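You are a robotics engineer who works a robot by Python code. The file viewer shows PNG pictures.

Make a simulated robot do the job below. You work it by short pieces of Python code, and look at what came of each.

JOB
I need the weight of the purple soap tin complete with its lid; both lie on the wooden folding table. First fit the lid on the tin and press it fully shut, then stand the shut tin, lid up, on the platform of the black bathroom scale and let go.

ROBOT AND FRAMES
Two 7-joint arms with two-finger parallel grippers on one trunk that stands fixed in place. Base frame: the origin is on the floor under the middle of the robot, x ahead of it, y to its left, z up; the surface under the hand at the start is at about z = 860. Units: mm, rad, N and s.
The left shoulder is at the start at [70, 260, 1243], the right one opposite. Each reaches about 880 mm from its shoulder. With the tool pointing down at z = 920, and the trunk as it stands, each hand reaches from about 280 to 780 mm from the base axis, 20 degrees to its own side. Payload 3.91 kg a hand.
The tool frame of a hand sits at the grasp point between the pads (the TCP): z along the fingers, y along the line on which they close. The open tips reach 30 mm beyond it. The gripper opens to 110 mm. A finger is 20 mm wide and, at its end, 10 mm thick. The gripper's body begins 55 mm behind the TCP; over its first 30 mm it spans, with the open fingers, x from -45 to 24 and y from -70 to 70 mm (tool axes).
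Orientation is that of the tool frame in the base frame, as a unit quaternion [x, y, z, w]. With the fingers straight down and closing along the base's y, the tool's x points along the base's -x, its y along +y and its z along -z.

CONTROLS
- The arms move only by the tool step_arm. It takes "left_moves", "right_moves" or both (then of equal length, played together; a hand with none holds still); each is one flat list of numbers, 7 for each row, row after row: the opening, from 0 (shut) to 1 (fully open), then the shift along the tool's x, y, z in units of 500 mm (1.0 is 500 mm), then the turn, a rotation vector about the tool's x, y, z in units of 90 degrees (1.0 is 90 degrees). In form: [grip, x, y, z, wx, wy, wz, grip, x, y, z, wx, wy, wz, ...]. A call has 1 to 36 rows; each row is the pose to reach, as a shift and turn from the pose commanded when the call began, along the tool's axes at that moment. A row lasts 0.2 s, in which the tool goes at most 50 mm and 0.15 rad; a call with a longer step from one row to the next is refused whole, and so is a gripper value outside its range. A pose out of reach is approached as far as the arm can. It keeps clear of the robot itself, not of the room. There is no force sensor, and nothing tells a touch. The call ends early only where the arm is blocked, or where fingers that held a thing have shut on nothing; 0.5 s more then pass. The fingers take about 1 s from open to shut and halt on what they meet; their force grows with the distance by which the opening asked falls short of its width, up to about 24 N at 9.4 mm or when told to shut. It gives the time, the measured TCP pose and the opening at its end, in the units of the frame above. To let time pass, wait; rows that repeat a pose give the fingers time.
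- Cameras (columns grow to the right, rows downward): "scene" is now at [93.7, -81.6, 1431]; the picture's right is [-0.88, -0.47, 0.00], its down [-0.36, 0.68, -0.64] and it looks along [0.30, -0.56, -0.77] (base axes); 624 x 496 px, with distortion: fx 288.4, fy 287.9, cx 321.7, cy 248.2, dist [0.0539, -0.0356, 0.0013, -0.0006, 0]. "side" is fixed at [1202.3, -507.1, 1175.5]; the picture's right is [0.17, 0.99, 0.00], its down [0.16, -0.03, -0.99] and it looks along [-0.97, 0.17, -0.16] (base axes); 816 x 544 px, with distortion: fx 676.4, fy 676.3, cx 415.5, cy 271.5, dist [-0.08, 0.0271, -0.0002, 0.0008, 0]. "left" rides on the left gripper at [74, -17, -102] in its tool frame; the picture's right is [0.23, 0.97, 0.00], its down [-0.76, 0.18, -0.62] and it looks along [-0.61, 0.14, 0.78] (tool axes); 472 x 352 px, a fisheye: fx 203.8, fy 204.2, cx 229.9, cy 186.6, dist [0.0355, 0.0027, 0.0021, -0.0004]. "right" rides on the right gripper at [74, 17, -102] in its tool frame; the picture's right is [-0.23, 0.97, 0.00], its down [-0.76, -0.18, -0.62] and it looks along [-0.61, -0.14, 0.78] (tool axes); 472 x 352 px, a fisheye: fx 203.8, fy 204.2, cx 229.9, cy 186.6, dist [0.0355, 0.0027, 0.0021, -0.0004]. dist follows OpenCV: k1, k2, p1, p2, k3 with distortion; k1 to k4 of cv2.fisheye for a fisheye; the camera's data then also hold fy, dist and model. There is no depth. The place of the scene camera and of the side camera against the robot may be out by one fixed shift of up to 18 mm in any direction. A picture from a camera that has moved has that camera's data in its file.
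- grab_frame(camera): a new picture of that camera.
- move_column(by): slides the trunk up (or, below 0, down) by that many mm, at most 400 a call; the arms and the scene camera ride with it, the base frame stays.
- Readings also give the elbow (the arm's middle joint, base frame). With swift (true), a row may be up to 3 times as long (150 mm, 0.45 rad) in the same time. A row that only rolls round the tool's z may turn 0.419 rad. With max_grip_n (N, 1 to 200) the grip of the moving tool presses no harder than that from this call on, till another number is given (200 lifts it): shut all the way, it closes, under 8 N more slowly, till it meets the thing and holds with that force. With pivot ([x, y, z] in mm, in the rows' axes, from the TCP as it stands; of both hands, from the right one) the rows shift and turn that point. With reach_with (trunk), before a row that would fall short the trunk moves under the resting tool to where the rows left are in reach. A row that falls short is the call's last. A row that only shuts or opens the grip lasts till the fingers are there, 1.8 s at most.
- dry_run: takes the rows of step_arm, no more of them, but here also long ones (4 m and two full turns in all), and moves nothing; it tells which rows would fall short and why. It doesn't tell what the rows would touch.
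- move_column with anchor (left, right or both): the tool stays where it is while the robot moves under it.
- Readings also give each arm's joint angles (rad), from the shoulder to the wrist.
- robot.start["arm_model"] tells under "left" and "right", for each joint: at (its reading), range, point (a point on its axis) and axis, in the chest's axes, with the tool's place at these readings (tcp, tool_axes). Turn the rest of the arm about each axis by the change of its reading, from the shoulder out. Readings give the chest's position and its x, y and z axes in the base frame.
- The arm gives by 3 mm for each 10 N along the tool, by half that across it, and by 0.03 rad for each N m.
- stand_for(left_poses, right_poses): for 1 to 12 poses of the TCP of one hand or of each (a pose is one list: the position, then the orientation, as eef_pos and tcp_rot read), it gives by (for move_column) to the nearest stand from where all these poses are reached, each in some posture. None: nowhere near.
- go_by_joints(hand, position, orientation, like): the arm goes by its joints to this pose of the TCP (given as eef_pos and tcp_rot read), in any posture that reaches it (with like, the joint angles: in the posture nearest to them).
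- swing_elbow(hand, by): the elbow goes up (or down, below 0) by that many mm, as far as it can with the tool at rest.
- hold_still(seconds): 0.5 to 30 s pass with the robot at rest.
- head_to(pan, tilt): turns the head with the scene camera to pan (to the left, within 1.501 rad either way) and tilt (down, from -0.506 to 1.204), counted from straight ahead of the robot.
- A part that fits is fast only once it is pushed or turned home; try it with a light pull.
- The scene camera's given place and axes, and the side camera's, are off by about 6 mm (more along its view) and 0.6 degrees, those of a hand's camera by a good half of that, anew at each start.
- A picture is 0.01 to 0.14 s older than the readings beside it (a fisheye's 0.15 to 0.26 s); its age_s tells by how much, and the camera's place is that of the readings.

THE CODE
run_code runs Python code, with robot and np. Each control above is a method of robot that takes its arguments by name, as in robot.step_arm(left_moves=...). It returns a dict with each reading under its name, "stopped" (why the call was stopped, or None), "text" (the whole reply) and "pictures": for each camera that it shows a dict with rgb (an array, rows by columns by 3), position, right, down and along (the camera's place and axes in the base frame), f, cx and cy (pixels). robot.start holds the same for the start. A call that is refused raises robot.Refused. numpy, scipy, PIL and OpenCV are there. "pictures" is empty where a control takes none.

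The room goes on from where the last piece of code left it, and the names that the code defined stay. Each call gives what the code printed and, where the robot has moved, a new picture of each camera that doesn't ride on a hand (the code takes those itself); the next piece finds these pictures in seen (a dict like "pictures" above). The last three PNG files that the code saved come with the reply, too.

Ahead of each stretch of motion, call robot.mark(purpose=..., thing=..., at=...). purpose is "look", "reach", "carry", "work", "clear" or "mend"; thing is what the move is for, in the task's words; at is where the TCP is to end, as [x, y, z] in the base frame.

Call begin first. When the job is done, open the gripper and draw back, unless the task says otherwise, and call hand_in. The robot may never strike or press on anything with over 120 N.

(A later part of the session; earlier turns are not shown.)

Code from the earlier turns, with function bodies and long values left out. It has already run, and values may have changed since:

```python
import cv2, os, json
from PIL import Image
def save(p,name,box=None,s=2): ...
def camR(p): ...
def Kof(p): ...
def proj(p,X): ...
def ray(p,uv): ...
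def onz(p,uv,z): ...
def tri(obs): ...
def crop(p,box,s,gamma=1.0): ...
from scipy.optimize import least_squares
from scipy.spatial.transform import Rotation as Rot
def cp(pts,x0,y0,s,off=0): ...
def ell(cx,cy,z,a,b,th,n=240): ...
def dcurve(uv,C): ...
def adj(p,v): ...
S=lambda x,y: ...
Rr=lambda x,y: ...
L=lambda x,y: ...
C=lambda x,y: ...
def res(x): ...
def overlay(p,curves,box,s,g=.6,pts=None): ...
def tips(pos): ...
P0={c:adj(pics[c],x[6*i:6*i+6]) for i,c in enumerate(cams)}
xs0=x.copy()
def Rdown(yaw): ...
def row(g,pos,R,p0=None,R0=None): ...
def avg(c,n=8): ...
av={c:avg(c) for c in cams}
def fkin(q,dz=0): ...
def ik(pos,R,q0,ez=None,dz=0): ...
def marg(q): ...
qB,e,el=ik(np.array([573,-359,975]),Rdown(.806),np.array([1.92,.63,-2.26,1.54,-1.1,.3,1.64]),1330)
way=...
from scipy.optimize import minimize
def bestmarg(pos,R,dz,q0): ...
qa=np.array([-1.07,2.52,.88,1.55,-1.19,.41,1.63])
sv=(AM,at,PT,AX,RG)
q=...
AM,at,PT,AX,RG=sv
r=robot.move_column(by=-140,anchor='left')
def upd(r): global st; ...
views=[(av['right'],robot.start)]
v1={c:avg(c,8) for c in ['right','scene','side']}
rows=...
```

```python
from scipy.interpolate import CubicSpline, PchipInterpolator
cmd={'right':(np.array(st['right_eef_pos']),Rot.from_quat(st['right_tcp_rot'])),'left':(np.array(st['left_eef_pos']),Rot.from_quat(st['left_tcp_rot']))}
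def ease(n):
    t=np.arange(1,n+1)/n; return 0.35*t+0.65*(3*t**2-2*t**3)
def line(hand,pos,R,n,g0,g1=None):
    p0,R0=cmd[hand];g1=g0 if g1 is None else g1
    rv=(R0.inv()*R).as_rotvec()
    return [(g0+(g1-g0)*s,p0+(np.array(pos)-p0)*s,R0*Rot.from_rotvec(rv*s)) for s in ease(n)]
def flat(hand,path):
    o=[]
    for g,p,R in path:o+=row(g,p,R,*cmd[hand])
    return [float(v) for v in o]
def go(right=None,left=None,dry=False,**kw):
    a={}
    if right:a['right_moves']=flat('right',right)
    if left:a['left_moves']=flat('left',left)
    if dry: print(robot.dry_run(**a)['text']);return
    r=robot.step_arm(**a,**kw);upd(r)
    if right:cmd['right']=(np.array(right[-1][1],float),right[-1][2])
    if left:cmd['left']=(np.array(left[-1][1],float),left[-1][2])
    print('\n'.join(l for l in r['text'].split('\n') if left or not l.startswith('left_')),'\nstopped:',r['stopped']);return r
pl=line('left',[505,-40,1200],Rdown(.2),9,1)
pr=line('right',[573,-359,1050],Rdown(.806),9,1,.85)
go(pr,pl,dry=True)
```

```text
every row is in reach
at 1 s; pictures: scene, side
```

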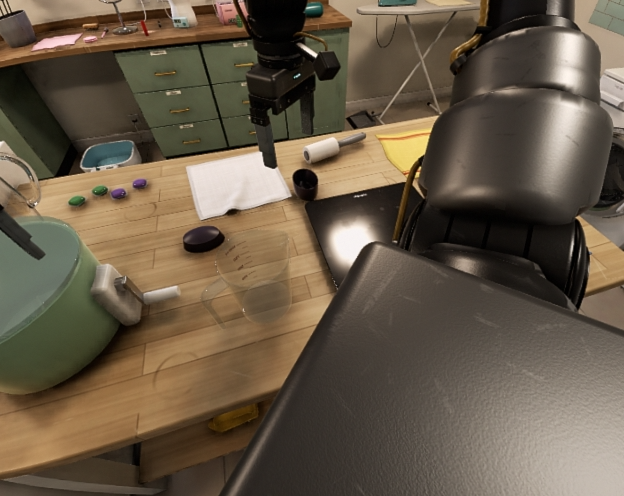

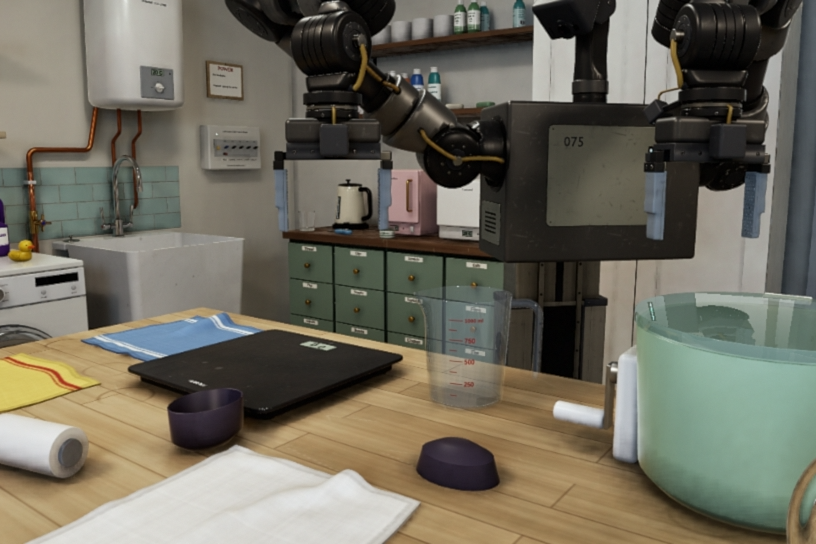

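```python
robot.mark(purpose='reach',thing='lid of the purple soap tin',at=[573,-359,892])
r=go(pr,pl)
v2={c:avg(c,8) for c in ['right','scene','side']};views.append((v2['right'],r));s2=r
if r['stopped'] is None and r['left_eef_pos'][2]>1190 and abs(r['right_eef_pos'][2]-1050)<5:
    r=robot.move_column(by=-90);print(r['text']);upd(r)
    for h in cmd: cmd[h]=(cmd[h][0]+[0,0,-90],cmd[h][1])
    v3={c:avg(c,8) for c in ['right','scene','side']};views.append((v3['right'],r));s3=r
    tin=xs0[25:31];lid=xs0[31:39];zt=xs0[24]
    E={'rim':ell(*tin),'lb':ell(lid[0],lid[1],zt,lid[2],lid[3],lid[4]),'lt':ell(lid[0],lid[1],zt+lid[7],lid[5],lid[6],lid[4])}
    Image.fromarray(overlay(v2['right'],E.values(),(0,0,472,352),3,.7)).save('a.png')
    Image.fromarray(overlay(v3['right'],E.values(),(0,0,472,352),3,.7)).save('b.png')
```

```text
time: 3.8
left_eef_pos: [507.0, -41.2, 1198.9]
left_tcp_rot: [-0.1, 0.995, 0.002, -0.002]
left_finger_gap: 110.0
left_joint angles: [2.48, -0.225, -2.208, 1.312, -0.93, 1.066, -2.915]
left_elbow: [307.0, 154.1, 1466.7]
right_eef_pos: [573.7, -360.5, 1049.8]
right_tcp_rot: [-0.392, 0.92, -0.003, 0.0]
right_finger_gap: 93.4
right_joint angles: [-0.948, 2.56, 0.796, 1.536, -1.192, 0.518, 1.618]
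right_elbow: [349.3, -450.7, 1368.1]
left joints allow a turn about the tool's z of: [0.349, -6.109]
right joints allow a turn about the tool's z of: [1.396, -4.538]
trunk travel left (down, up): [-703.0, 237.0]
chest position: [0.9, 0.8, 1192.6]
chest axes: [[1.0, 0.0, 0.0], [0.0, 1.0, -0.0001], [0.0, 0.0001, 1.0]]
head pan, tilt: [-1.079, 0.876] 
stopped: None
right noise 2.5449554518569664
scene noise 0.6884317312157054
side noise 0.6901976680100849
time: 5.5
left_eef_pos: [506.5, -39.1, 1109.6]
left_tcp_rot: [-0.099, 0.995, 0.003, -0.001]
left_finger_gap: 110.0
left_joint angles: [2.484, -0.225, -2.215, 1.319, -0.911, 1.066, -2.901]
left_elbow: [308.6, 152.1, 1382.3]
right_eef_pos: [571.3, -358.6, 960.9]
right_tcp_rot: [-0.392, 0.92, -0.003, 0.0]
right_finger_gap: 93.4
right_joint angles: [-0.949, 2.562, 0.796, 1.536, -1.19, 0.517, 1.621]
right_elbow: [349.2, -447.4, 1278.4]
trunk travel left (down, up): [-613.0, 327.0]
chest position: [-0.6, 0.2, 1101.6]
chest axes: [[1.0, 0.0, 0.0003], [0.0, 1.0, -0.0001], [-0.0003, 0.0001, 1.0]]
head pan, tilt: [-1.079, 0.876]
right noise 2.8785554606778825
scene noise 0.6884145259470443
side noise 0.6899198236712425
at 5 s; pictures: scene, side, a.png, b.png
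```

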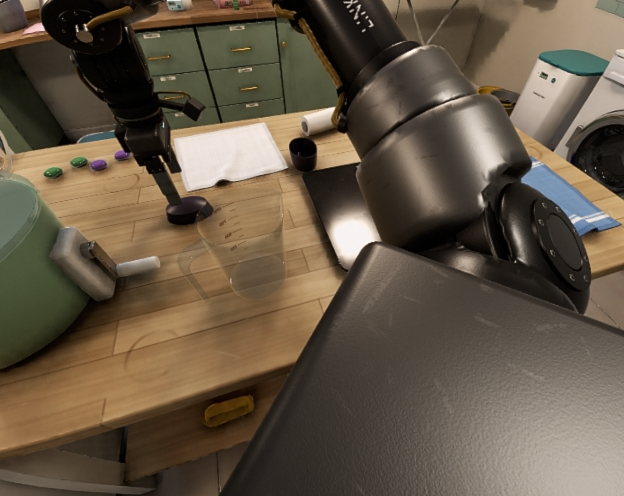

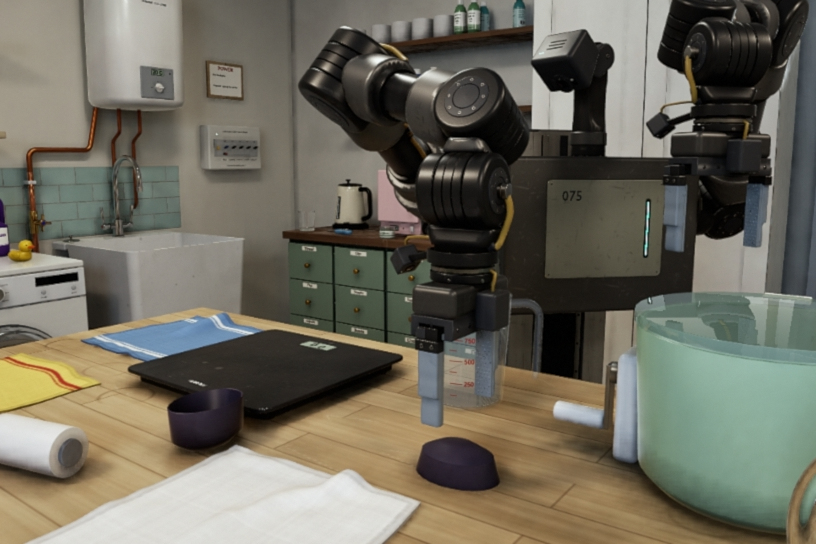

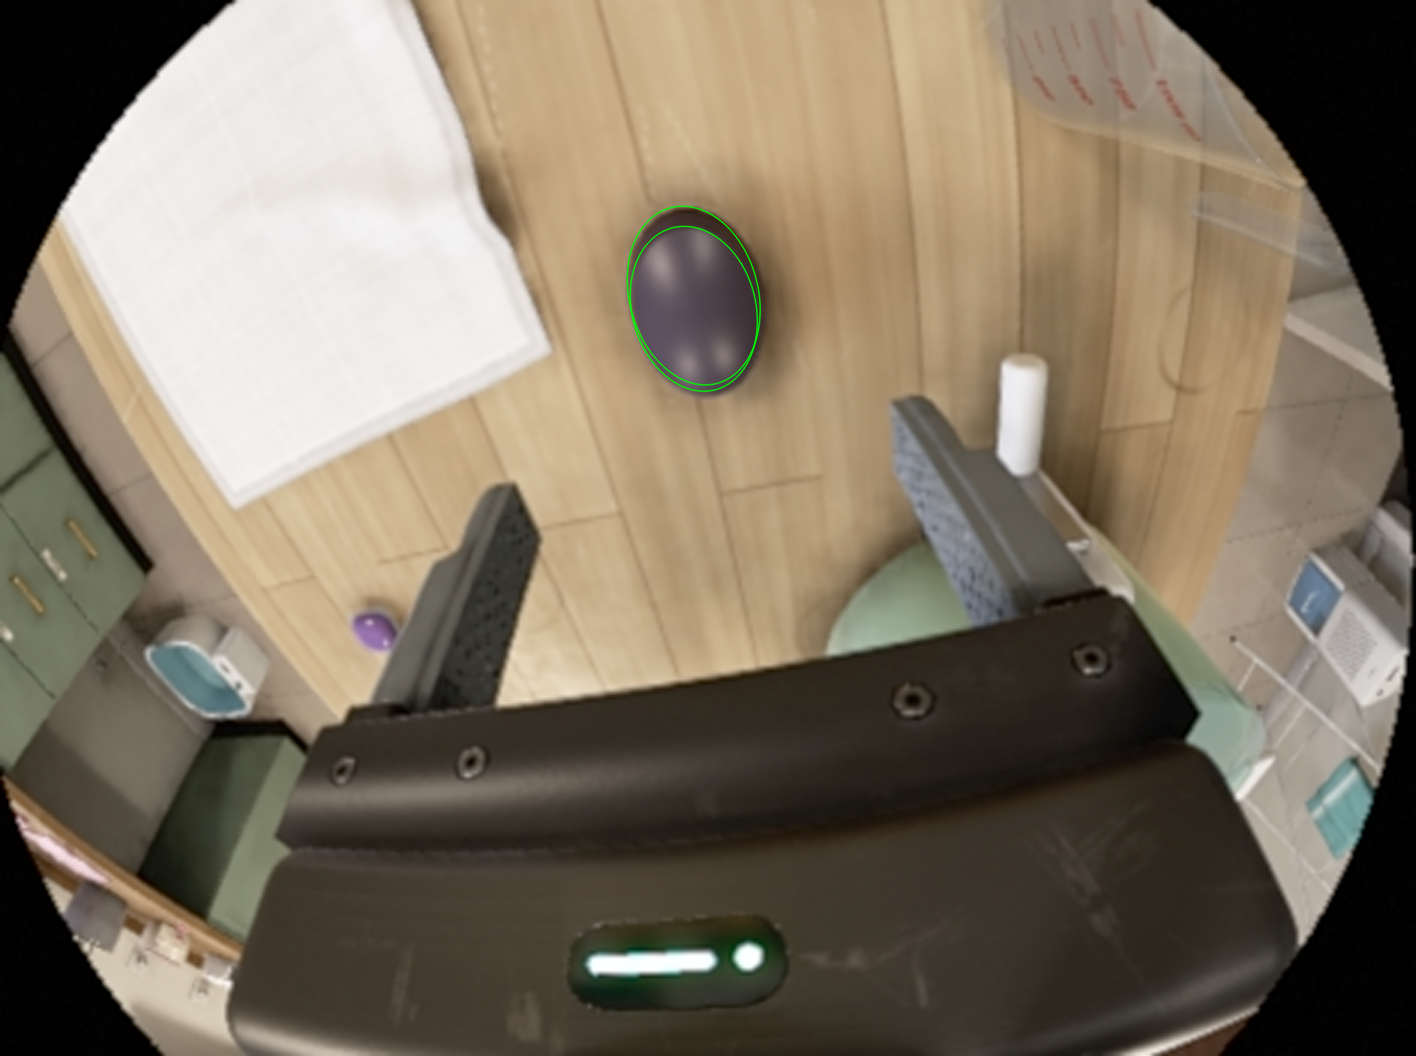

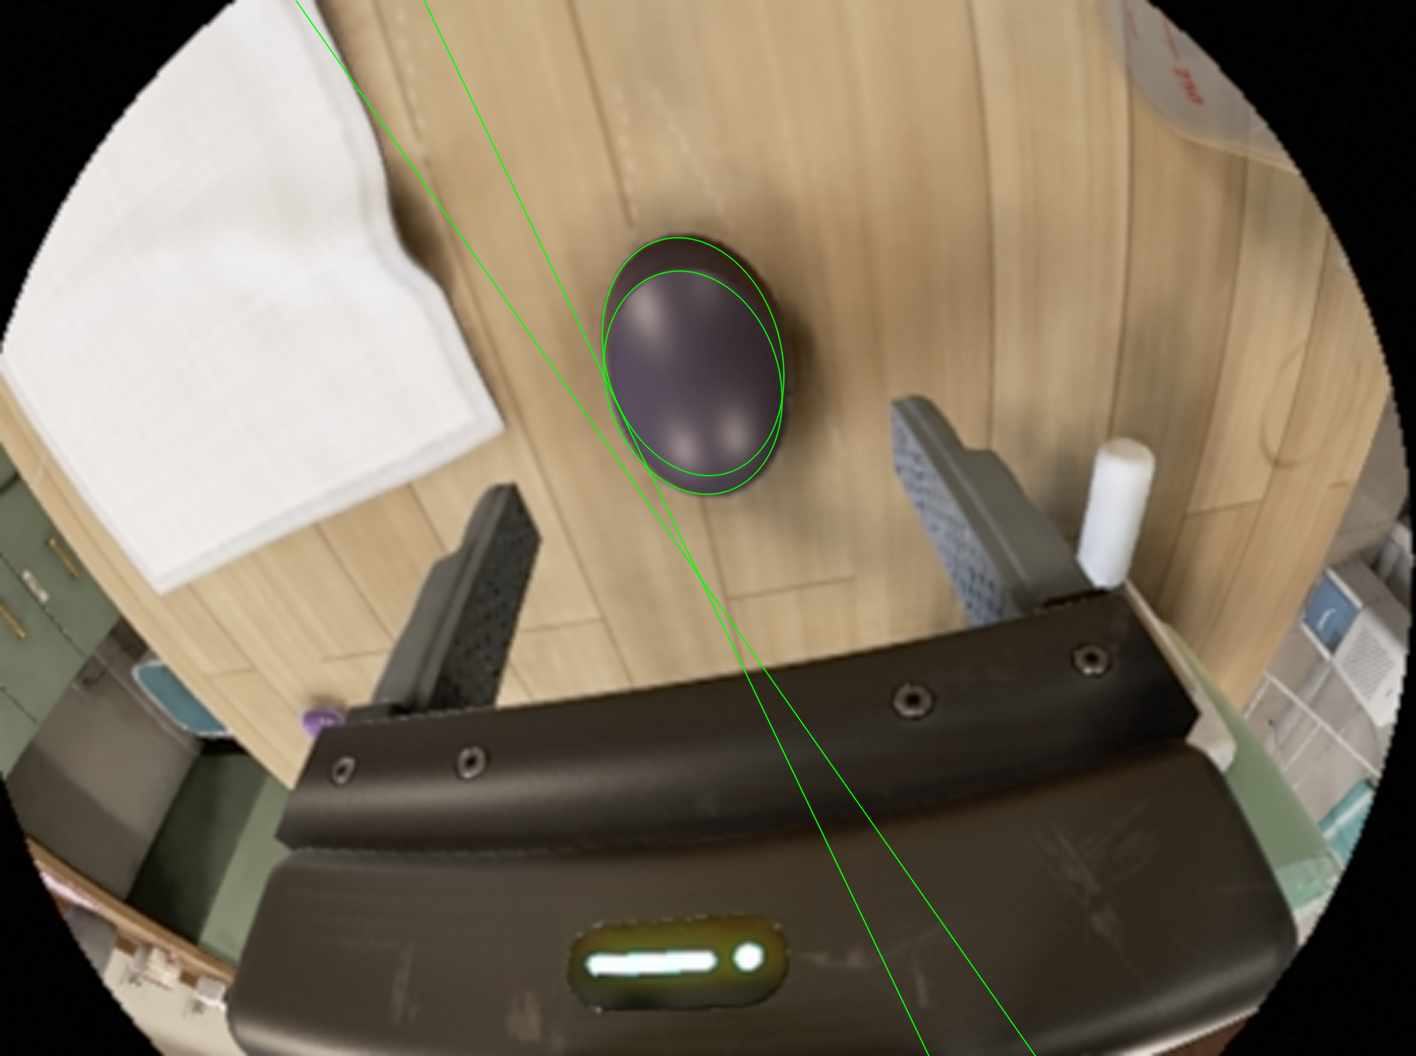

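```python
from scipy.ndimage import map_coordinates, gaussian_filter1d
def edges(p,Cc,w=3,chan=lambda a:a[...,1],sign=1,step=4,mask=None,half=True):
    U=proj(p,Cc)[:-1];T=np.roll(U,-1,0)-np.roll(U,1,0);N=np.c_[T[:,1],-T[:,0]];N/=np.linalg.norm(N,axis=1)[:,None]
    if ((U-U.mean(0))*N).sum()<0:N=-N
    I=chan(p['rgb'].astype(float));s=np.arange(-w,w+.01,.1);o=[]
    for i in range(0,len(U),step):
        if mask is not None and not mask(U[i],i): continue
        P=U[i]+s[:,None]*N[i];v=map_coordinates(I,[P[:,1],P[:,0]],order=3,prefilter=False)
        g=gaussian_filter1d(v,4,order=1)*10;g=g*sign if sign else abs(g)
        k=g.argmax()
        if 3<k<len(s)-4:o.append(list(P[k])+[g[k]])
    return np.array(o)
def drawpts(im,U,box,s,col=(255,0,0)):
    for u in U: 
        v=(u[:2]-box[:2]+.5)*s-.5;cv2.circle(im,(int(round(v[0])),int(round(v[1]))),2,col,-1)
    return im
e3=edges(v3['right'],E['lb'],3.5);e2=edges(v2['right'],E['lb'],3)
for p,e in((v3['right'],e3),(v2['right'],e2)):
  for z in (859,863):
    s=least_squares(lambda v:dcurve(e[:,:2],proj(p,ell(v[0],v[1],z,v[2],v[3],v[4]))),lid[:5],loss='soft_l1',f_scale=.3);print(z,s.x,s.fun.std())
b=(185,68,280,175)
Image.fromarray(np.hstack([drawpts(crop(v3['right'],b,8,.6).copy(),e3,b,8),crop(v3['right'],b,8,.6)])).save('a.png')
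def tipsR(s,gap=None):
    p=np.array(s['right_eef_pos']);R=Rot.from_quat(s['right_tcp_rot']);h=(s['right_finger_gap'] if gap is None else gap)/2
    return [R.apply(np.array([[-10,h*g,30],[10,h*g,30],[10,(h+10)*g,30],[-10,(h+10)*g,30],[-10,h*g,30],[-10,h*g,-20],[10,h*g,-20],[10,h*g,30]]))+p for g in(-1,1)]
sd=dict(P0['side']);sd['rgb']=v3['side']['rgb']
Image.fromarray(overlay(sd,tipsR(s3)+[E['lb'],E['lt']],(390,320,530,500),6,.7)).save('b.png')
Image.fromarray(overlay(v3['right'],tipsR(s3),(110,110,380,250),5,.7)).save('c.png')
```

```text
859 [ 574.473 -357.092   49.125   32.814    0.743] 0.46002512883560215
863 [ 573.2   -357.928   48.165   32.173    0.743] 0.46002518074107607
859 [ 574.37  -356.692   47.221   32.833    0.769] 0.20252752790210862
863 [ 573.504 -357.278   46.579   32.386    0.769] 0.20252752737909369
at 5 s; pictures: a.png, b.png, c.png
```

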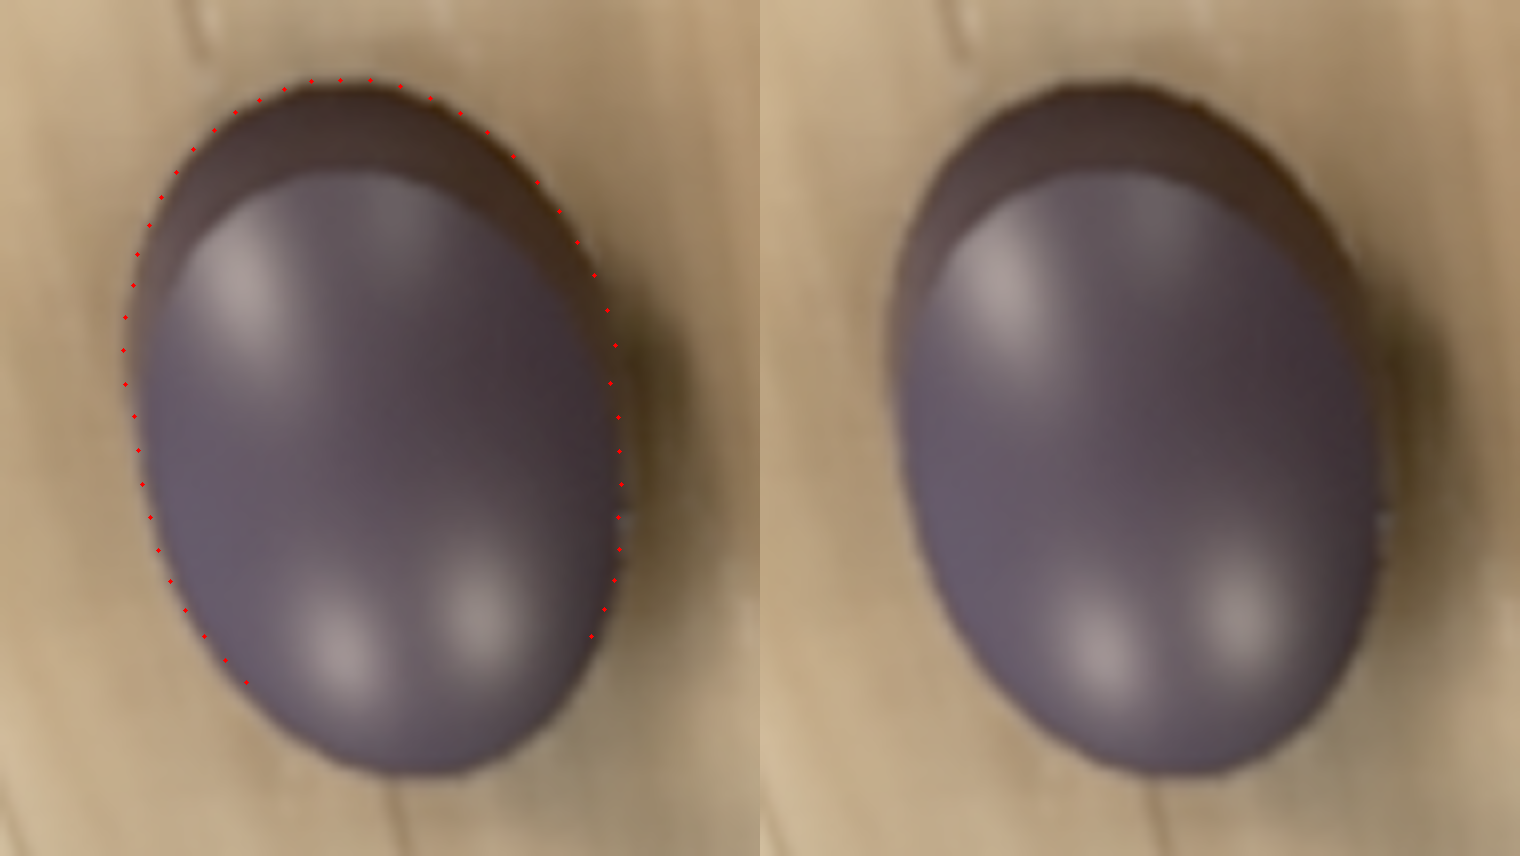

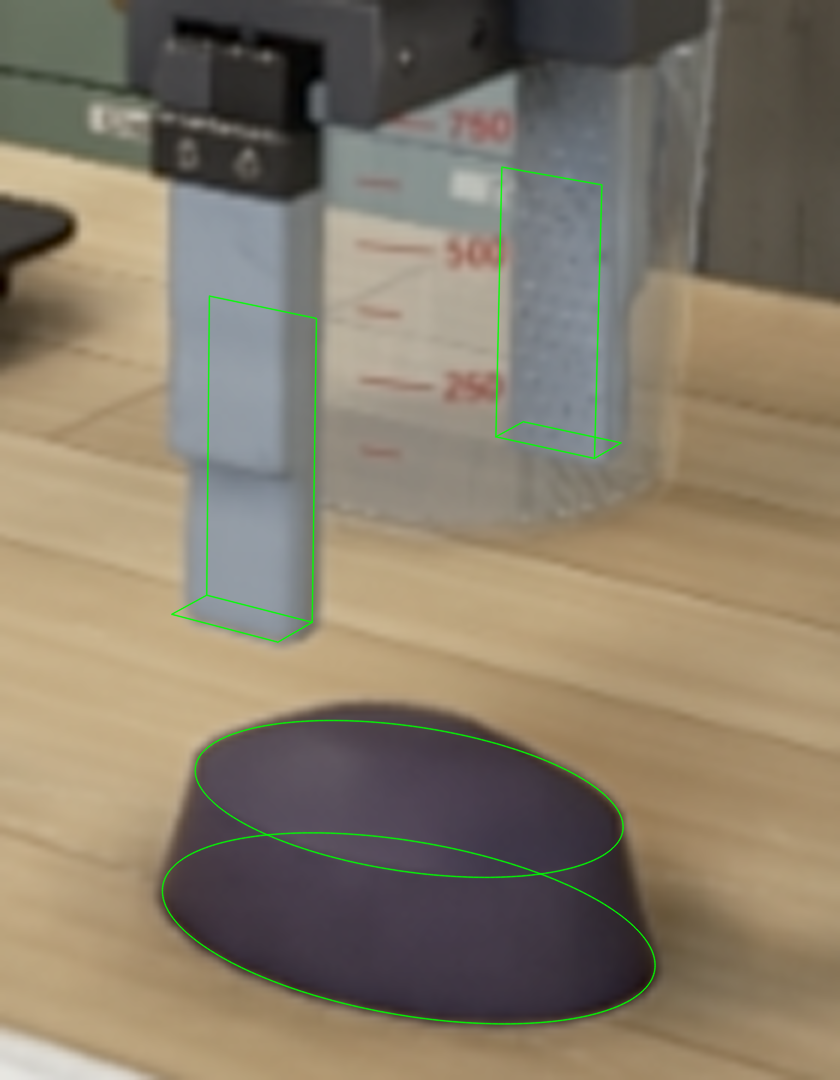

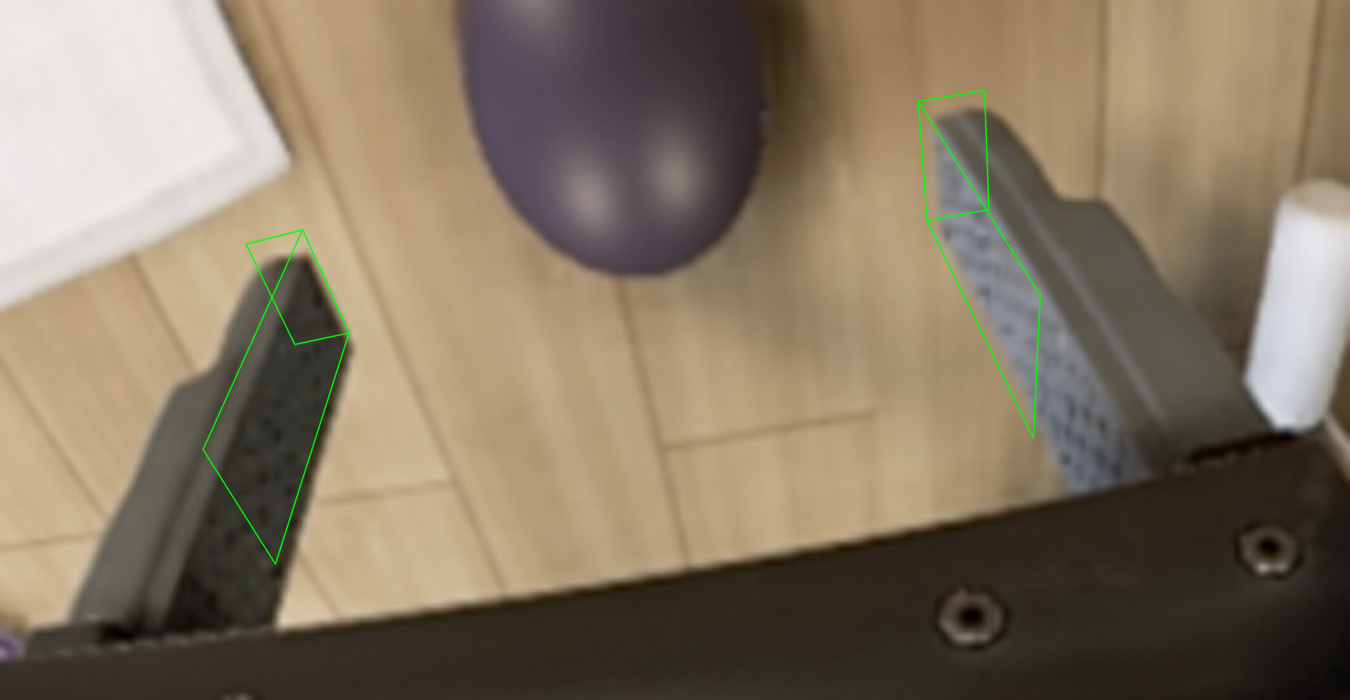

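```python
for p,s in views:
    R=Rot.from_quat(s['right_tcp_rot']);print(p['position'],R.inv().apply(p['position']-s['right_eef_pos']),R.inv().apply(p['along']),R.inv().apply(p['right']), fkin(np.array(s['right_joint angles']),-(s['trunk travel left (down, up)'][1]-187))[0],s['right_eef_pos'])
for v in (av,v1,v2,v3): print(v['scene']['position'],v['scene']['along'])
def ortho(p,z,x0=330,x1=830,y0=-720,y1=-170,s=1.):
    xs=np.arange(x0,x1,s);ys=np.arange(y0,y1,s);Y,X=np.meshgrid(ys,xs)
    W=np.c_[X.ravel(),Y.ravel(),np.full(X.size,z)]
    U=proj(p,W);U[((W-p['position'])@p['along'])<20]=-10
    U=U.reshape(*X.shape,2).astype(np.float32)
    return cv2.remap(p['rgb'].astype(np.float32),U[...,0],U[...,1],cv2.INTER_CUBIC).clip(0,255).astype(np.uint8)
sd0=dict(P0['side']);sd0['rgb']=av['side']['rgb'];sc0=dict(P0['scene']);sc0['rgb']=av['scene']['rgb']
ims=[ortho(p,859) for p in [v[0] for v in views]+[sd0,sc0]]
Image.fromarray(np.vstack([np.hstack(ims[:3]),np.hstack(ims[3:])])).save('a.png')
```

```text
[ 305.  -455.8 1277.1] [  73.003   17.303 -101.42 ] [-0.608 -0.145  0.78 ] [-0.23   0.973  0.001] [ 377.402 -473.915 1176.269] [377.8, -472.9, 1175.5]
[ 305.3 -455.5 1227.8] [  72.905   17.505 -102.52 ] [-0.609 -0.143  0.78 ] [-0.228  0.974 -0.   ] [ 377.402 -473.915 1126.269] [378.0, -472.8, 1125.1]
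[ 510.7 -399.8 1153. ] [  72.227   17.646 -103.129] [-0.608 -0.141  0.781] [-0.228  0.974 -0.001] [ 572.83  -360.884 1051.614] [573.7, -360.5, 1049.8]
[ 509.3 -399.9 1063.8] [  72.976   15.541 -102.816] [-0.606 -0.144  0.782] [-0.229  0.973  0.002] [ 573.31  -359.991  961.226] [571.3, -358.6, 960.9]
[  93.7  -81.6 1431. ] [ 0.302 -0.564 -0.768]
[  93.8  -81.7 1381.2] [ 0.302 -0.564 -0.768]
[  93.5  -81.  1380.3] [ 0.303 -0.564 -0.768]
[  93.1  -81.1 1291.5] [ 0.303 -0.564 -0.768]
at 5 s; pictures: a.png
```

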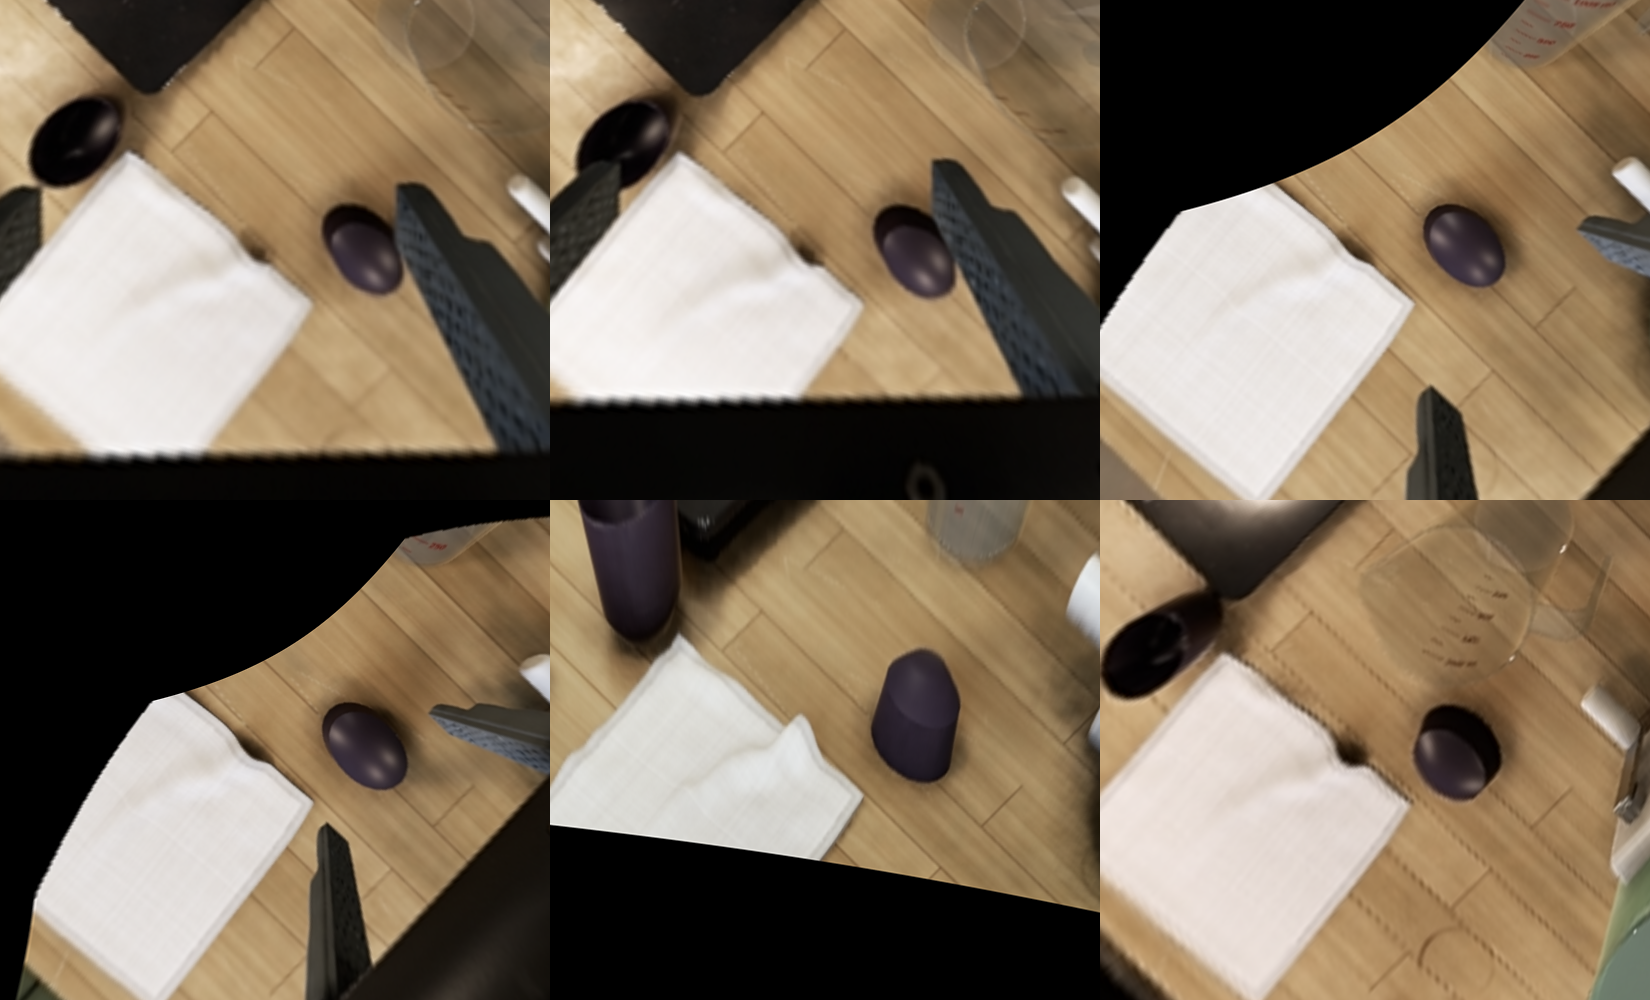

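```python
from scipy.spatial import ConvexHull
def hullc(p,curves):
    U=np.vstack([proj(p,c[:-1]) for c in curves]);h=ConvexHull(U);V=U[h.vertices];return np.vstack([V,V[:1]])
def resamp(V,n):
    d=np.r_[0,np.cumsum(np.linalg.norm(np.diff(V,axis=0),axis=1))];t=np.linspace(0,d[-1],n+1)[:-1]
    return np.c_[np.interp(t,d,V[:,0]),np.interp(t,d,V[:,1])]
def edges2(p,V,n=60,w=3,chan=lambda a:a[...,1],sign=1,mask=None,gmin=4):
    U=resamp(V,n);T=np.roll(U,-1,0)-np.roll(U,1,0);N=np.c_[T[:,1],-T[:,0]];N/=np.linalg.norm(N,axis=1)[:,None]
    if ((U-U.mean(0))*N).sum()<0:N=-N
    I=chan(p['rgb'].astype(float));s=np.arange(-w,w+.01,.1);o=[]
    for i in range(len(U)):
        if mask is not None and not mask(U[i],N[i]): continue
        P=U[i]+s[:,None]*N[i];v=map_coordinates(I,[P[:,1],P[:,0]],order=3,prefilter=False)
        g=gaussian_filter1d(v,4,order=1)*10;g=g*sign if sign else abs(g)
        k=g.argmax()
        if 5<k<len(s)-6 and g[k]>gmin:o.append(P[k])
    return np.array(o)
def adjc(p,v,d=None):  # error in the camera's own axes
    Rc=camR(p);w=np.r_[v[:3]@Rc,v[3:]@Rc]
    if d is not None:w=w+d
    return adj(p,w)
def lidc(l): # x,y,z,a,b,th,a2,b2,h
    return [ell(l[0],l[1],l[2],l[3],l[4],l[5],120),ell(l[0],l[1],l[2]+l[8],l[6],l[7],l[5],120)]
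l0=np.array([573.3,-358,860,46.3,32,.77,39.5,28,23.5])
V=[v[0] for v in views]+[av['side'],av['left']]
Vg=[v[0] for v in views]+[sd0,dict(P0['left'],rgb=av['left']['rgb'])]
sil={}
for i,m in [(0,lambda u,n:n[0]<.3),(1,lambda u,n:n[0]<.3),(2,None),(3,None),(4,lambda u,n:n[1]>-.35),(5,None)]:
    sil[i]=edges2(Vg[i],hullc(Vg[i],lidc(l0)),50,4,mask=m,gmin=6)
ltp={}
for i,m in [(2,lambda u,n:n[1]<-.6),(3,lambda u,n:n[1]<-.6),(4,lambda u,n:n[1]>.6)]:
    ltp[i]=edges2(Vg[i],proj(Vg[i],lidc(l0)[1]),50,3,chan=lambda a:a[...,2],sign=-1,mask=m,gmin=1.5)
print({k:len(v) for k,v in sil.items()},{k:len(v) for k,v in ltp.items()})
# table marks by template matching in the rectified views
def hp(im):
    g=np.log(im.astype(np.float32).mean(2)+5);return cv2.GaussianBlur(g,(0,0),2)-cv2.GaussianBlur(g,(0,0),8)
def patch(p,c,h,z=859): return hp(ortho(p,z,c[0]-h,c[0]+h+.01,c[1]-h,c[1]+h+.01,.5))
def match(pref,p,c,h=16,sr=7,z=859):
    T=patch(pref,c,h+sr,z)[2*sr:-2*sr,2*sr:-2*sr];I=patch(p,c,h+sr,z);m=cv2.matchTemplate(I,T,cv2.TM_CCOEFF_NORMED)
    m=cv2.resize(m,None,fx=5,fy=5,interpolation=cv2.INTER_CUBIC);k=np.unravel_index(m.argmax(),m.shape)
    d=((np.array(k)+.5)/5-.5)/2-sr;return d,m.max()
marks={'T1':((442,-509),[4,0,1]),'T2':((480,-547),[4,0,1]),'T3':((359,-428),[4,0,1]),'T5':((316,-384),[4,0,1]),'T6':((618,-248),[3,2,4,5]),'T7':((658,-289),[3,2,4,5]),'T8':((698,-332),[2,3,0,1,5]),'T9':((575,-205),[2,4]),'c2':((632,-407),[3,2,0,1,4,5]),'c1':((478,-590),[1,0,4])}
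MO={}
for k,(c,vs) in marks.items():
    z={'c2':862.4,'c1':865.6}.get(k,859);MO[k]={vs[0]:proj(Vg[vs[0]],[*c,z])[0]}
    for j in vs[1:]:
        d,sc_=match(Vg[vs[0]],Vg[j],c,z=z,h=16 if k[0]=='T' else 8);print(k,j,d,round(sc_,2))
        if sc_>.65 and abs(d).max()<6:MO[k][j]=proj(Vg[j],[c[0]+d[0],c[1]+d[1],z])[0]
```

```text
{0: 31, 1: 31, 2: 50, 3: 44, 4: 32, 5: 50} {2: 12, 3: 12, 4: 22}
T1 0 [0.3 0.2] 0.99
T1 1 [1.3 1.3] 1.0
T2 0 [ 0.8 -0.1] 0.89
T2 1 [1.8 1.2] 0.92
T3 0 [-1.2  0.8] 0.96
T3 1 [-0.3  1.8] 0.96
T5 0 [-2.1  0.6] 0.92
T5 1 [-1.2  1.3] 0.91
T6 2 [1.8 1.3] 0.99
T6 4 [ 0.4 -1.8] 0.97
T6 5 [ 2.7 -2.8] 0.85
T7 2 [1.8 1.3] 0.99
T7 4 [-0.3 -1.7] 0.98
T7 5 [ 2.2 -3.2] 0.93
T8 3 [-1.7 -1.2] 0.99
T8 0 [-2.8 -1.2] 0.84
T8 1 [-1.8  0.3] 0.84
T8 5 [-0.8 -5.1] 0.91
T9 4 [5.2 4.2] 0.28
c2 2 [1.7 0.8] 0.96
c2 0 [ 0.3 -0.3] 0.91
c2 1 [1.2 0.4] 0.94
c2 4 [-0.3 -0.8] 0.83
c2 5 [ 0.2 -1.8] 0.92
c1 0 [ 0.1 -1.3] 0.95
c1 4 [ 0.7 -1.3] 0.86
at 5 s; pictures: none, as the robot has not moved
```

```python
MO.pop('T9');mk=list(MO)
CAMT=np.array([72.8,17.1,-102.4])
Rtc=Rot.from_matrix([ (Rot.from_quat(s['right_tcp_rot']).inv()*Rot.from_matrix(camR(p).T)).as_matrix() for p,s in views]).mean()
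def toolpose(p):
    R=Rot.from_matrix(camR(p).T)*Rtc.inv();return p['position']-R.apply(CAMT),R
def T2W(p,X):
    t,R=toolpose(p);return R.apply(X)+t
fh=cp([(330,301),(939,176)],110,110,5);fs=cp([(238,626),(560,450)],390,320,6)
fe=[(cp([(345,375),(278,620)],110,110,5),-1,-1),(cp([(955,255),(1072,497)],110,110,5),-1,1),(cp([(295,275),(165,625)],110,110,5),1,-1),(cp([(950,140),(1150,470)],110,110,5),1,1)]
def mkcams(x):
    D=x[18:42].reshape(4,6)
    Q=[adj(V[i],D[i]) for i in range(4)]
    return [adjc(q,x[:6]) for q in Q]+[adj(V[4],x[6:12]),adjc(V[5],x[12:18])],Q
def res2(x):
    P,Q=mkcams(x);zt=x[42];l=x[43:52];bias=x[52];hw=x[53];X=x[54:].reshape(-1,3)
    r=list(x[:3]/2.5)+list(x[3:6]/.005)+list(x[6:9]/10)+list(x[9:12]/.01)+list(x[12:15]/2.5)+list(x[15:18]/.005)+list((x[18:42].reshape(4,6)/[.5,.5,.5,.001,.001,.001]).ravel())+[(zt-860)/3,bias/.2,(hw-10)/1]
    for k,Xk in zip(mk,X):
        for j,u in MO[k].items(): r+=list((proj(P[j],Xk)[0]-u)/.3)
        if k[0]=='T':r.append((Xk[2]-zt)/.1)
    Lc=lidc(l)
    for j,u in sil.items(): r+=list((dcurve(u,hullc(P[j],Lc))-bias)/.5)
    for j,u in ltp.items(): r+=list(dcurve(u,proj(P[j],Lc[1]))/.5)
    r+=list((proj(P[3],T2W(Q[3],[[0,-46.7,29.7],[0,46.7,29.7]]))-fh).ravel()/1)
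    for u,a,b in fe: r+=list(dcurve(u,proj(P[3],T2W(Q[3],[[a*hw,b*46.7,z] for z in range(40,-60,-5)])))/1.2)
    r+=list((proj(P[4],T2W(Q[3],[[0,-56.7,29.7],[0,46.7,29.7]]))-fs).ravel()/1)
    return np.array(r)
X0=[[*marks[k][0],860] for k in mk]
x0=np.r_[np.zeros(6),xs0[6:12],np.zeros(30),859.5,l0,0,10,np.ravel(X0)]
sol=least_squares(res2,x0,x_scale='jac',loss='soft_l1',f_scale=1.5,max_nfev=40);x2=sol.x
sg=np.sqrt(np.diag(np.linalg.inv(sol.jac.T@sol.jac)))
print(x2[:42].reshape(-1,6));print('zt',x2[42],'lid',x2[43:52],x2[52:54]);print(sg[:6],sg[42:54]);print(sol.fun.std(),abs(sol.fun).max(),sol.fun[-16:])
```

```text
[[-3.749 -2.604  0.828 -0.002  0.001  0.009]
 [ 3.716 -6.176 -0.963  0.003  0.001  0.003]
 [ 0.267 -0.8   -0.463  0.004  0.002 -0.002]
 [ 0.282  0.263  0.11   0.001 -0.001 -0.   ]
 [-0.01  -0.14   0.208 -0.    -0.    -0.   ]
 [-0.811 -0.789 -0.6   -0.001  0.001  0.   ]
 [ 0.361  0.551  0.185  0.    -0.     0.   ]]
zt 859.5034239018811 lid [ 572.711 -360.838  859.376   46.236   32.488    0.789   39.5     27.791   23.99 ] [0.083 9.757]
[0.427 0.609 0.708 0.003 0.002 0.003] [0.88  0.695 0.636 0.867 0.306 0.264 0.006 0.207 0.222 0.23  0.111 0.464]
0.3963183213896306 2.864161675041663 [ 0.748 -0.095 -0.581 -0.15   0.586  0.337 -0.423 -0.037  0.581 -0.278 -0.242 -0.358 -0.986  0.134 -1.764 -0.36 ]
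at 5 s; pictures: none, as the robot has not moved
```

```python
P2,Q2=mkcams(x2);MOUNT=x2[:6].copy();SIDE=x2[6:12].copy();LID=x2[43:52].copy()
for q in Q2: t,R=toolpose(q);print(t,R.as_quat())
print(cmd['right'][0],cmd['right'][1].as_quat())
t,R=toolpose(Q2[3]);cmd['right']=((t*2+cmd['right'][0])/3,cmd['right'][1])
G=np.array([572.7,-360.7,897.]);RG_=Rdown(.789)
path=line('right',G,RG_,5,.85,.80)
go(path,dry=True)
robot.mark(purpose='reach',thing='lid of the purple soap tin',at=list(G))
r=go(path)
v4={c:avg(c,6) for c in ['right','side']};s4=r
print(toolpose(v4['right'])[0])
def sideP(p): return adj(p,SIDE)
def handP(p): return adjc(p,MOUNT)
Image.fromarray(overlay(sideP(v4['side']),tipsR(r)+lidc(LID),(390,380,530,510),7,.7)).save('a.png')
Image.fromarray(overlay(handP(v4['right']),tipsR(r)+lidc(LID),(130,70,350,250),5,.7)).save('b.png')
```

```text
[ 377.989 -472.533 1174.727] [-0.001 -1.    -0.001  0.   ]
[ 378.062 -472.524 1125.553] [-0.    -1.    -0.001  0.   ]
[ 572.626 -360.427 1049.788] [ 0.392 -0.92   0.003  0.001]
[ 572.663 -359.443  961.436] [ 0.392 -0.92   0.004  0.   ]
[ 573. -359.  960.] [-0.392  0.92  -0.     0.   ]
every row is in reach
time: 7.1
right_eef_pos: [574.4, -361.4, 895.8]
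right_tcp_rot: [-0.384, 0.923, -0.004, -0.001]
right_finger_gap: 87.4
right_joint angles: [-1.063, 2.541, 0.784, 1.56, -1.098, 0.414, 1.677]
right_elbow: [366.6, -456.5, 1239.8]
right joints allow a turn about the tool's z of: [1.396, -4.712]
trunk travel left (down, up): [-613.0, 327.0]
chest position: [-0.1, -0.0, 1101.5]
chest axes: [[1.0, 0.0, -0.0002], [0.0, 1.0, 0.0002], [0.0002, -0.0002, 1.0]]
head pan, tilt: [-1.079, 0.876] 
stopped: None
right noise 3.908515052994168
side noise 0.6626727401805528
[ 572.707 -362.615  895.585]
at 7 s; pictures: scene, side, a.png, b.png
```

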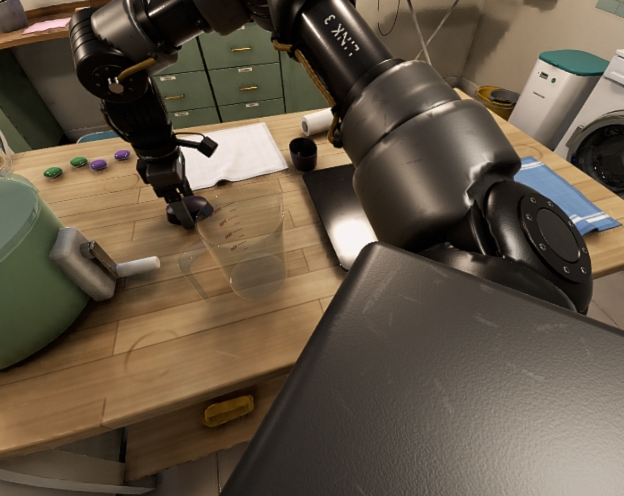

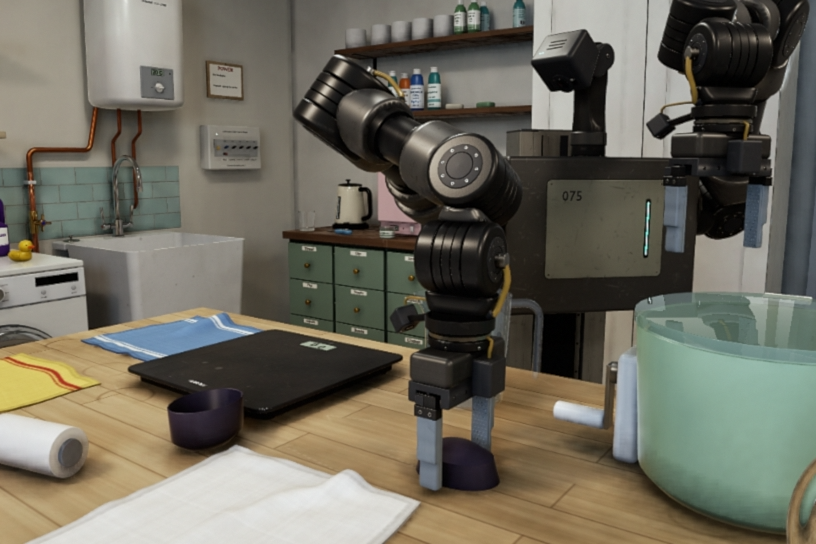

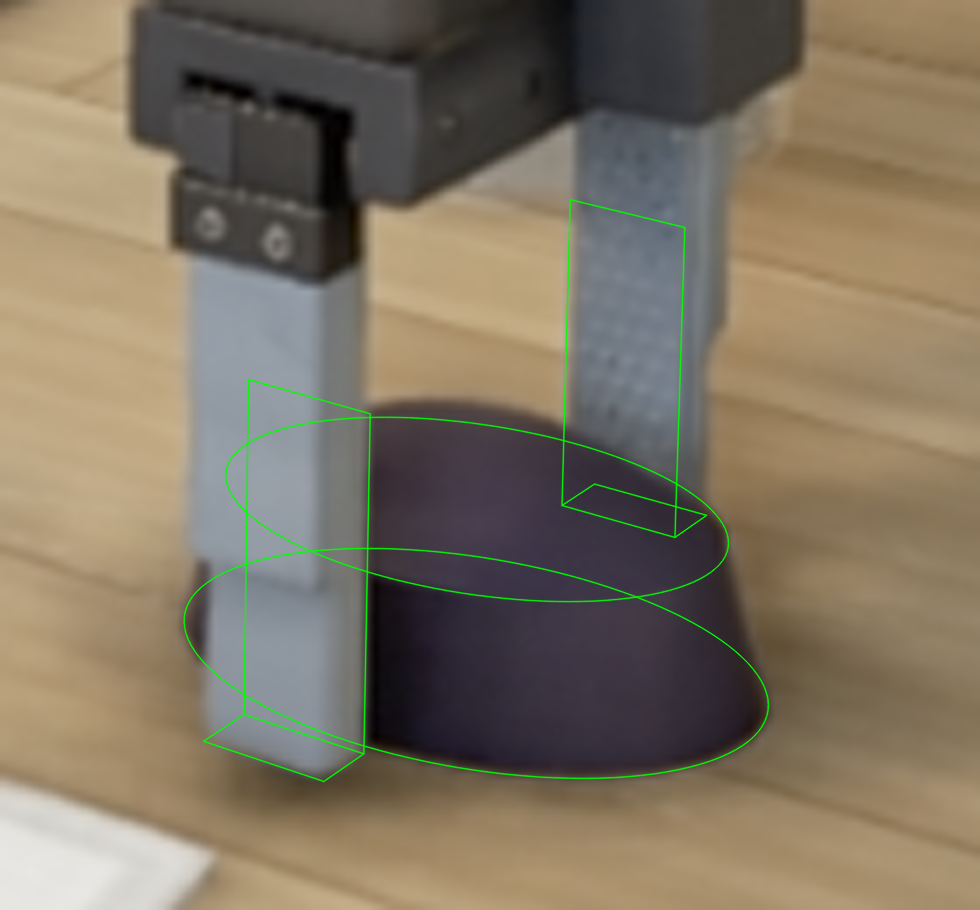

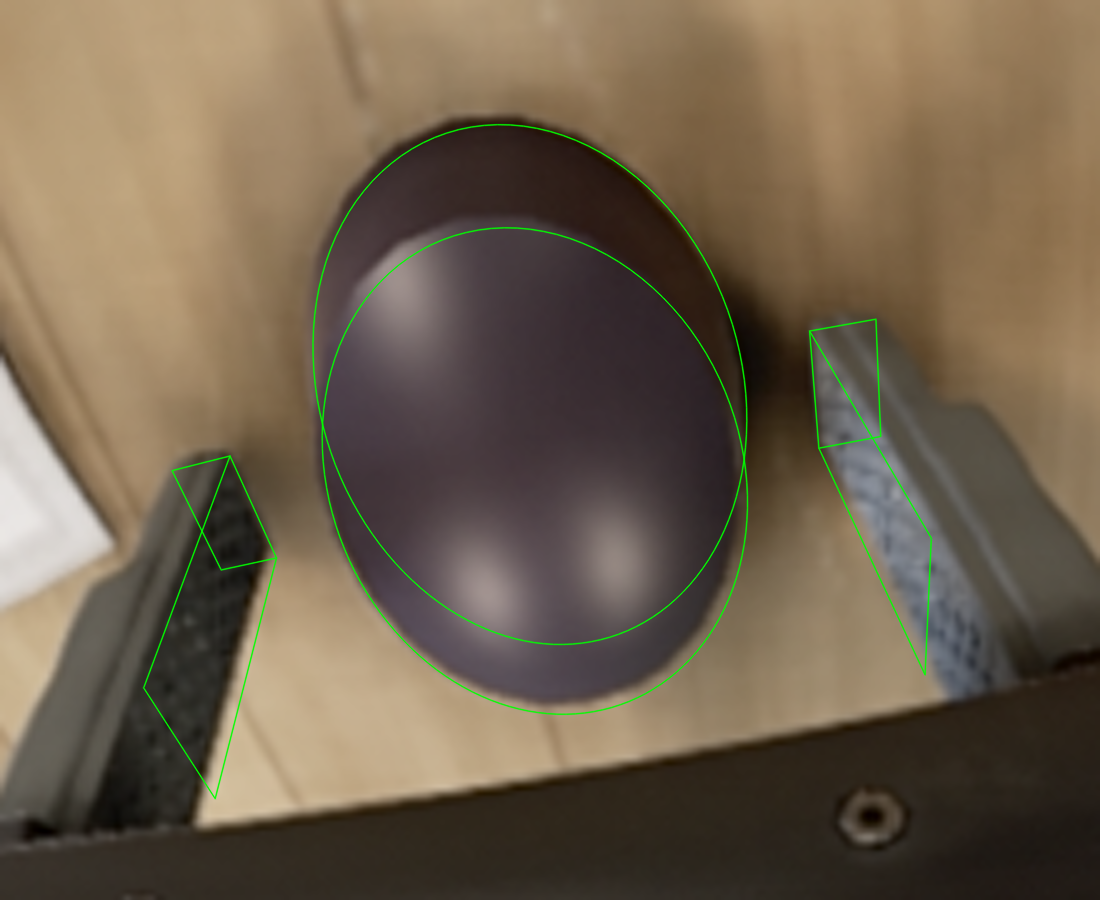

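```python
def toolcam(p):
    q=dict(p);M=Rtc.as_matrix();q['position']=CAMT.copy();q['right'],q['down'],q['along']=M[:,0],M[:,1],M[:,2]
    return adjc(q,MOUNT)
LM=lidc(np.r_[0,0,0,LID[3],LID[4],0,LID[6:9]])
FL=Rot.from_quat([0,1,0,0])
def lidT(v): # lid curves in the tool frame
    R=Rot.from_rotvec(v[3:6])*FL;return [R.apply(c)+v[:3] for c in LM]
def fitlid(p,v0,sig=(5,5,1,.02,.02,.2),mask=None,show=None):
    q=toolcam(p);v=np.array(v0,float)
    for w in (5,3):
        a=edges2(q,hullc(q,lidT(v)),90,w,mask=mask,gmin=5)
        b=edges2(q,proj(q,lidT(v)[1]),90,w,chan=lambda a:a[...,2],sign=-1,mask=lambda u,n:n[1]<-.5,gmin=1.5)
        f=lambda v:np.r_[dcurve(a,hullc(q,lidT(v)))/.5,dcurve(b,proj(q,lidT(v)[1]))/.5 if len(b) else [],(v-v0)/sig]
        s=least_squares(f,v,loss='soft_l1');v=s.x
    print('lid in tool',v,'rms',s.fun.std(),len(a),len(b),'sig',np.sqrt(np.diag(np.linalg.inv(s.jac.T@s.jac))))
    if show:
        bx=(150,70,330,240);im=overlay(q,lidT(v),bx,6,.6);drawpts(im,a,bx,6);drawpts(im,b,bx,6,(255,255,0));Image.fromarray(im).save(show)
    return v
lv=fitlid(v4['right'],[0,0,36.3,0,0,0])
if abs(lv[0])<2 and abs(lv[1])<3:
    r=go([(0,*cmd['right'])]);s5=r
    v5={c:avg(c,8) for c in ['right','side']}
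    lv5=fitlid(v5['right'],[0,0,36.3,0,0,0],show='b.png',mask=lambda u,n:abs(n[1]+.2*n[0])>.45)
    Image.fromarray(overlay(sideP(v5['side']),tipsR(r)+lidc(LID),(390,380,530,510),7,.7)).save('a.png')
```

```text
lid in tool [-0.489  0.626 37.466 -0.008 -0.01   0.   ] rms 0.9026052798018651 80 27 sig [0.119 0.095 0.18  0.005 0.004 0.005]
time: 8.3
right_eef_pos: [574.5, -361.3, 895.7]
right_tcp_rot: [-0.384, 0.923, -0.004, -0.001]
right_finger_gap: 61.9
right_joint angles: [-1.065, 2.543, 0.784, 1.559, -1.096, 0.414, 1.677]
right_elbow: [364.2, -457.5, 1243.0]
right joints allow a turn about the tool's z of: [1.396, -4.712]
trunk travel left (down, up): [-613.0, 327.0]
chest position: [-0.2, -0.0, 1101.5]
chest axes: [[1.0, 0.0, -0.0001], [0.0, 1.0, 0.0001], [0.0001, -0.0001, 1.0]]
head pan, tilt: [-1.079, 0.876] 
stopped: None
right noise 4.313731853290601
side noise 0.689855233862618
lid in tool [-0.17  -0.269 36.92  -0.011 -0.004 -0.001] rms 0.4839637109976133 52 26 sig [0.133 0.116 0.207 0.006 0.004 0.005]
at 8 s; pictures: scene, side, b.png, a.png
```

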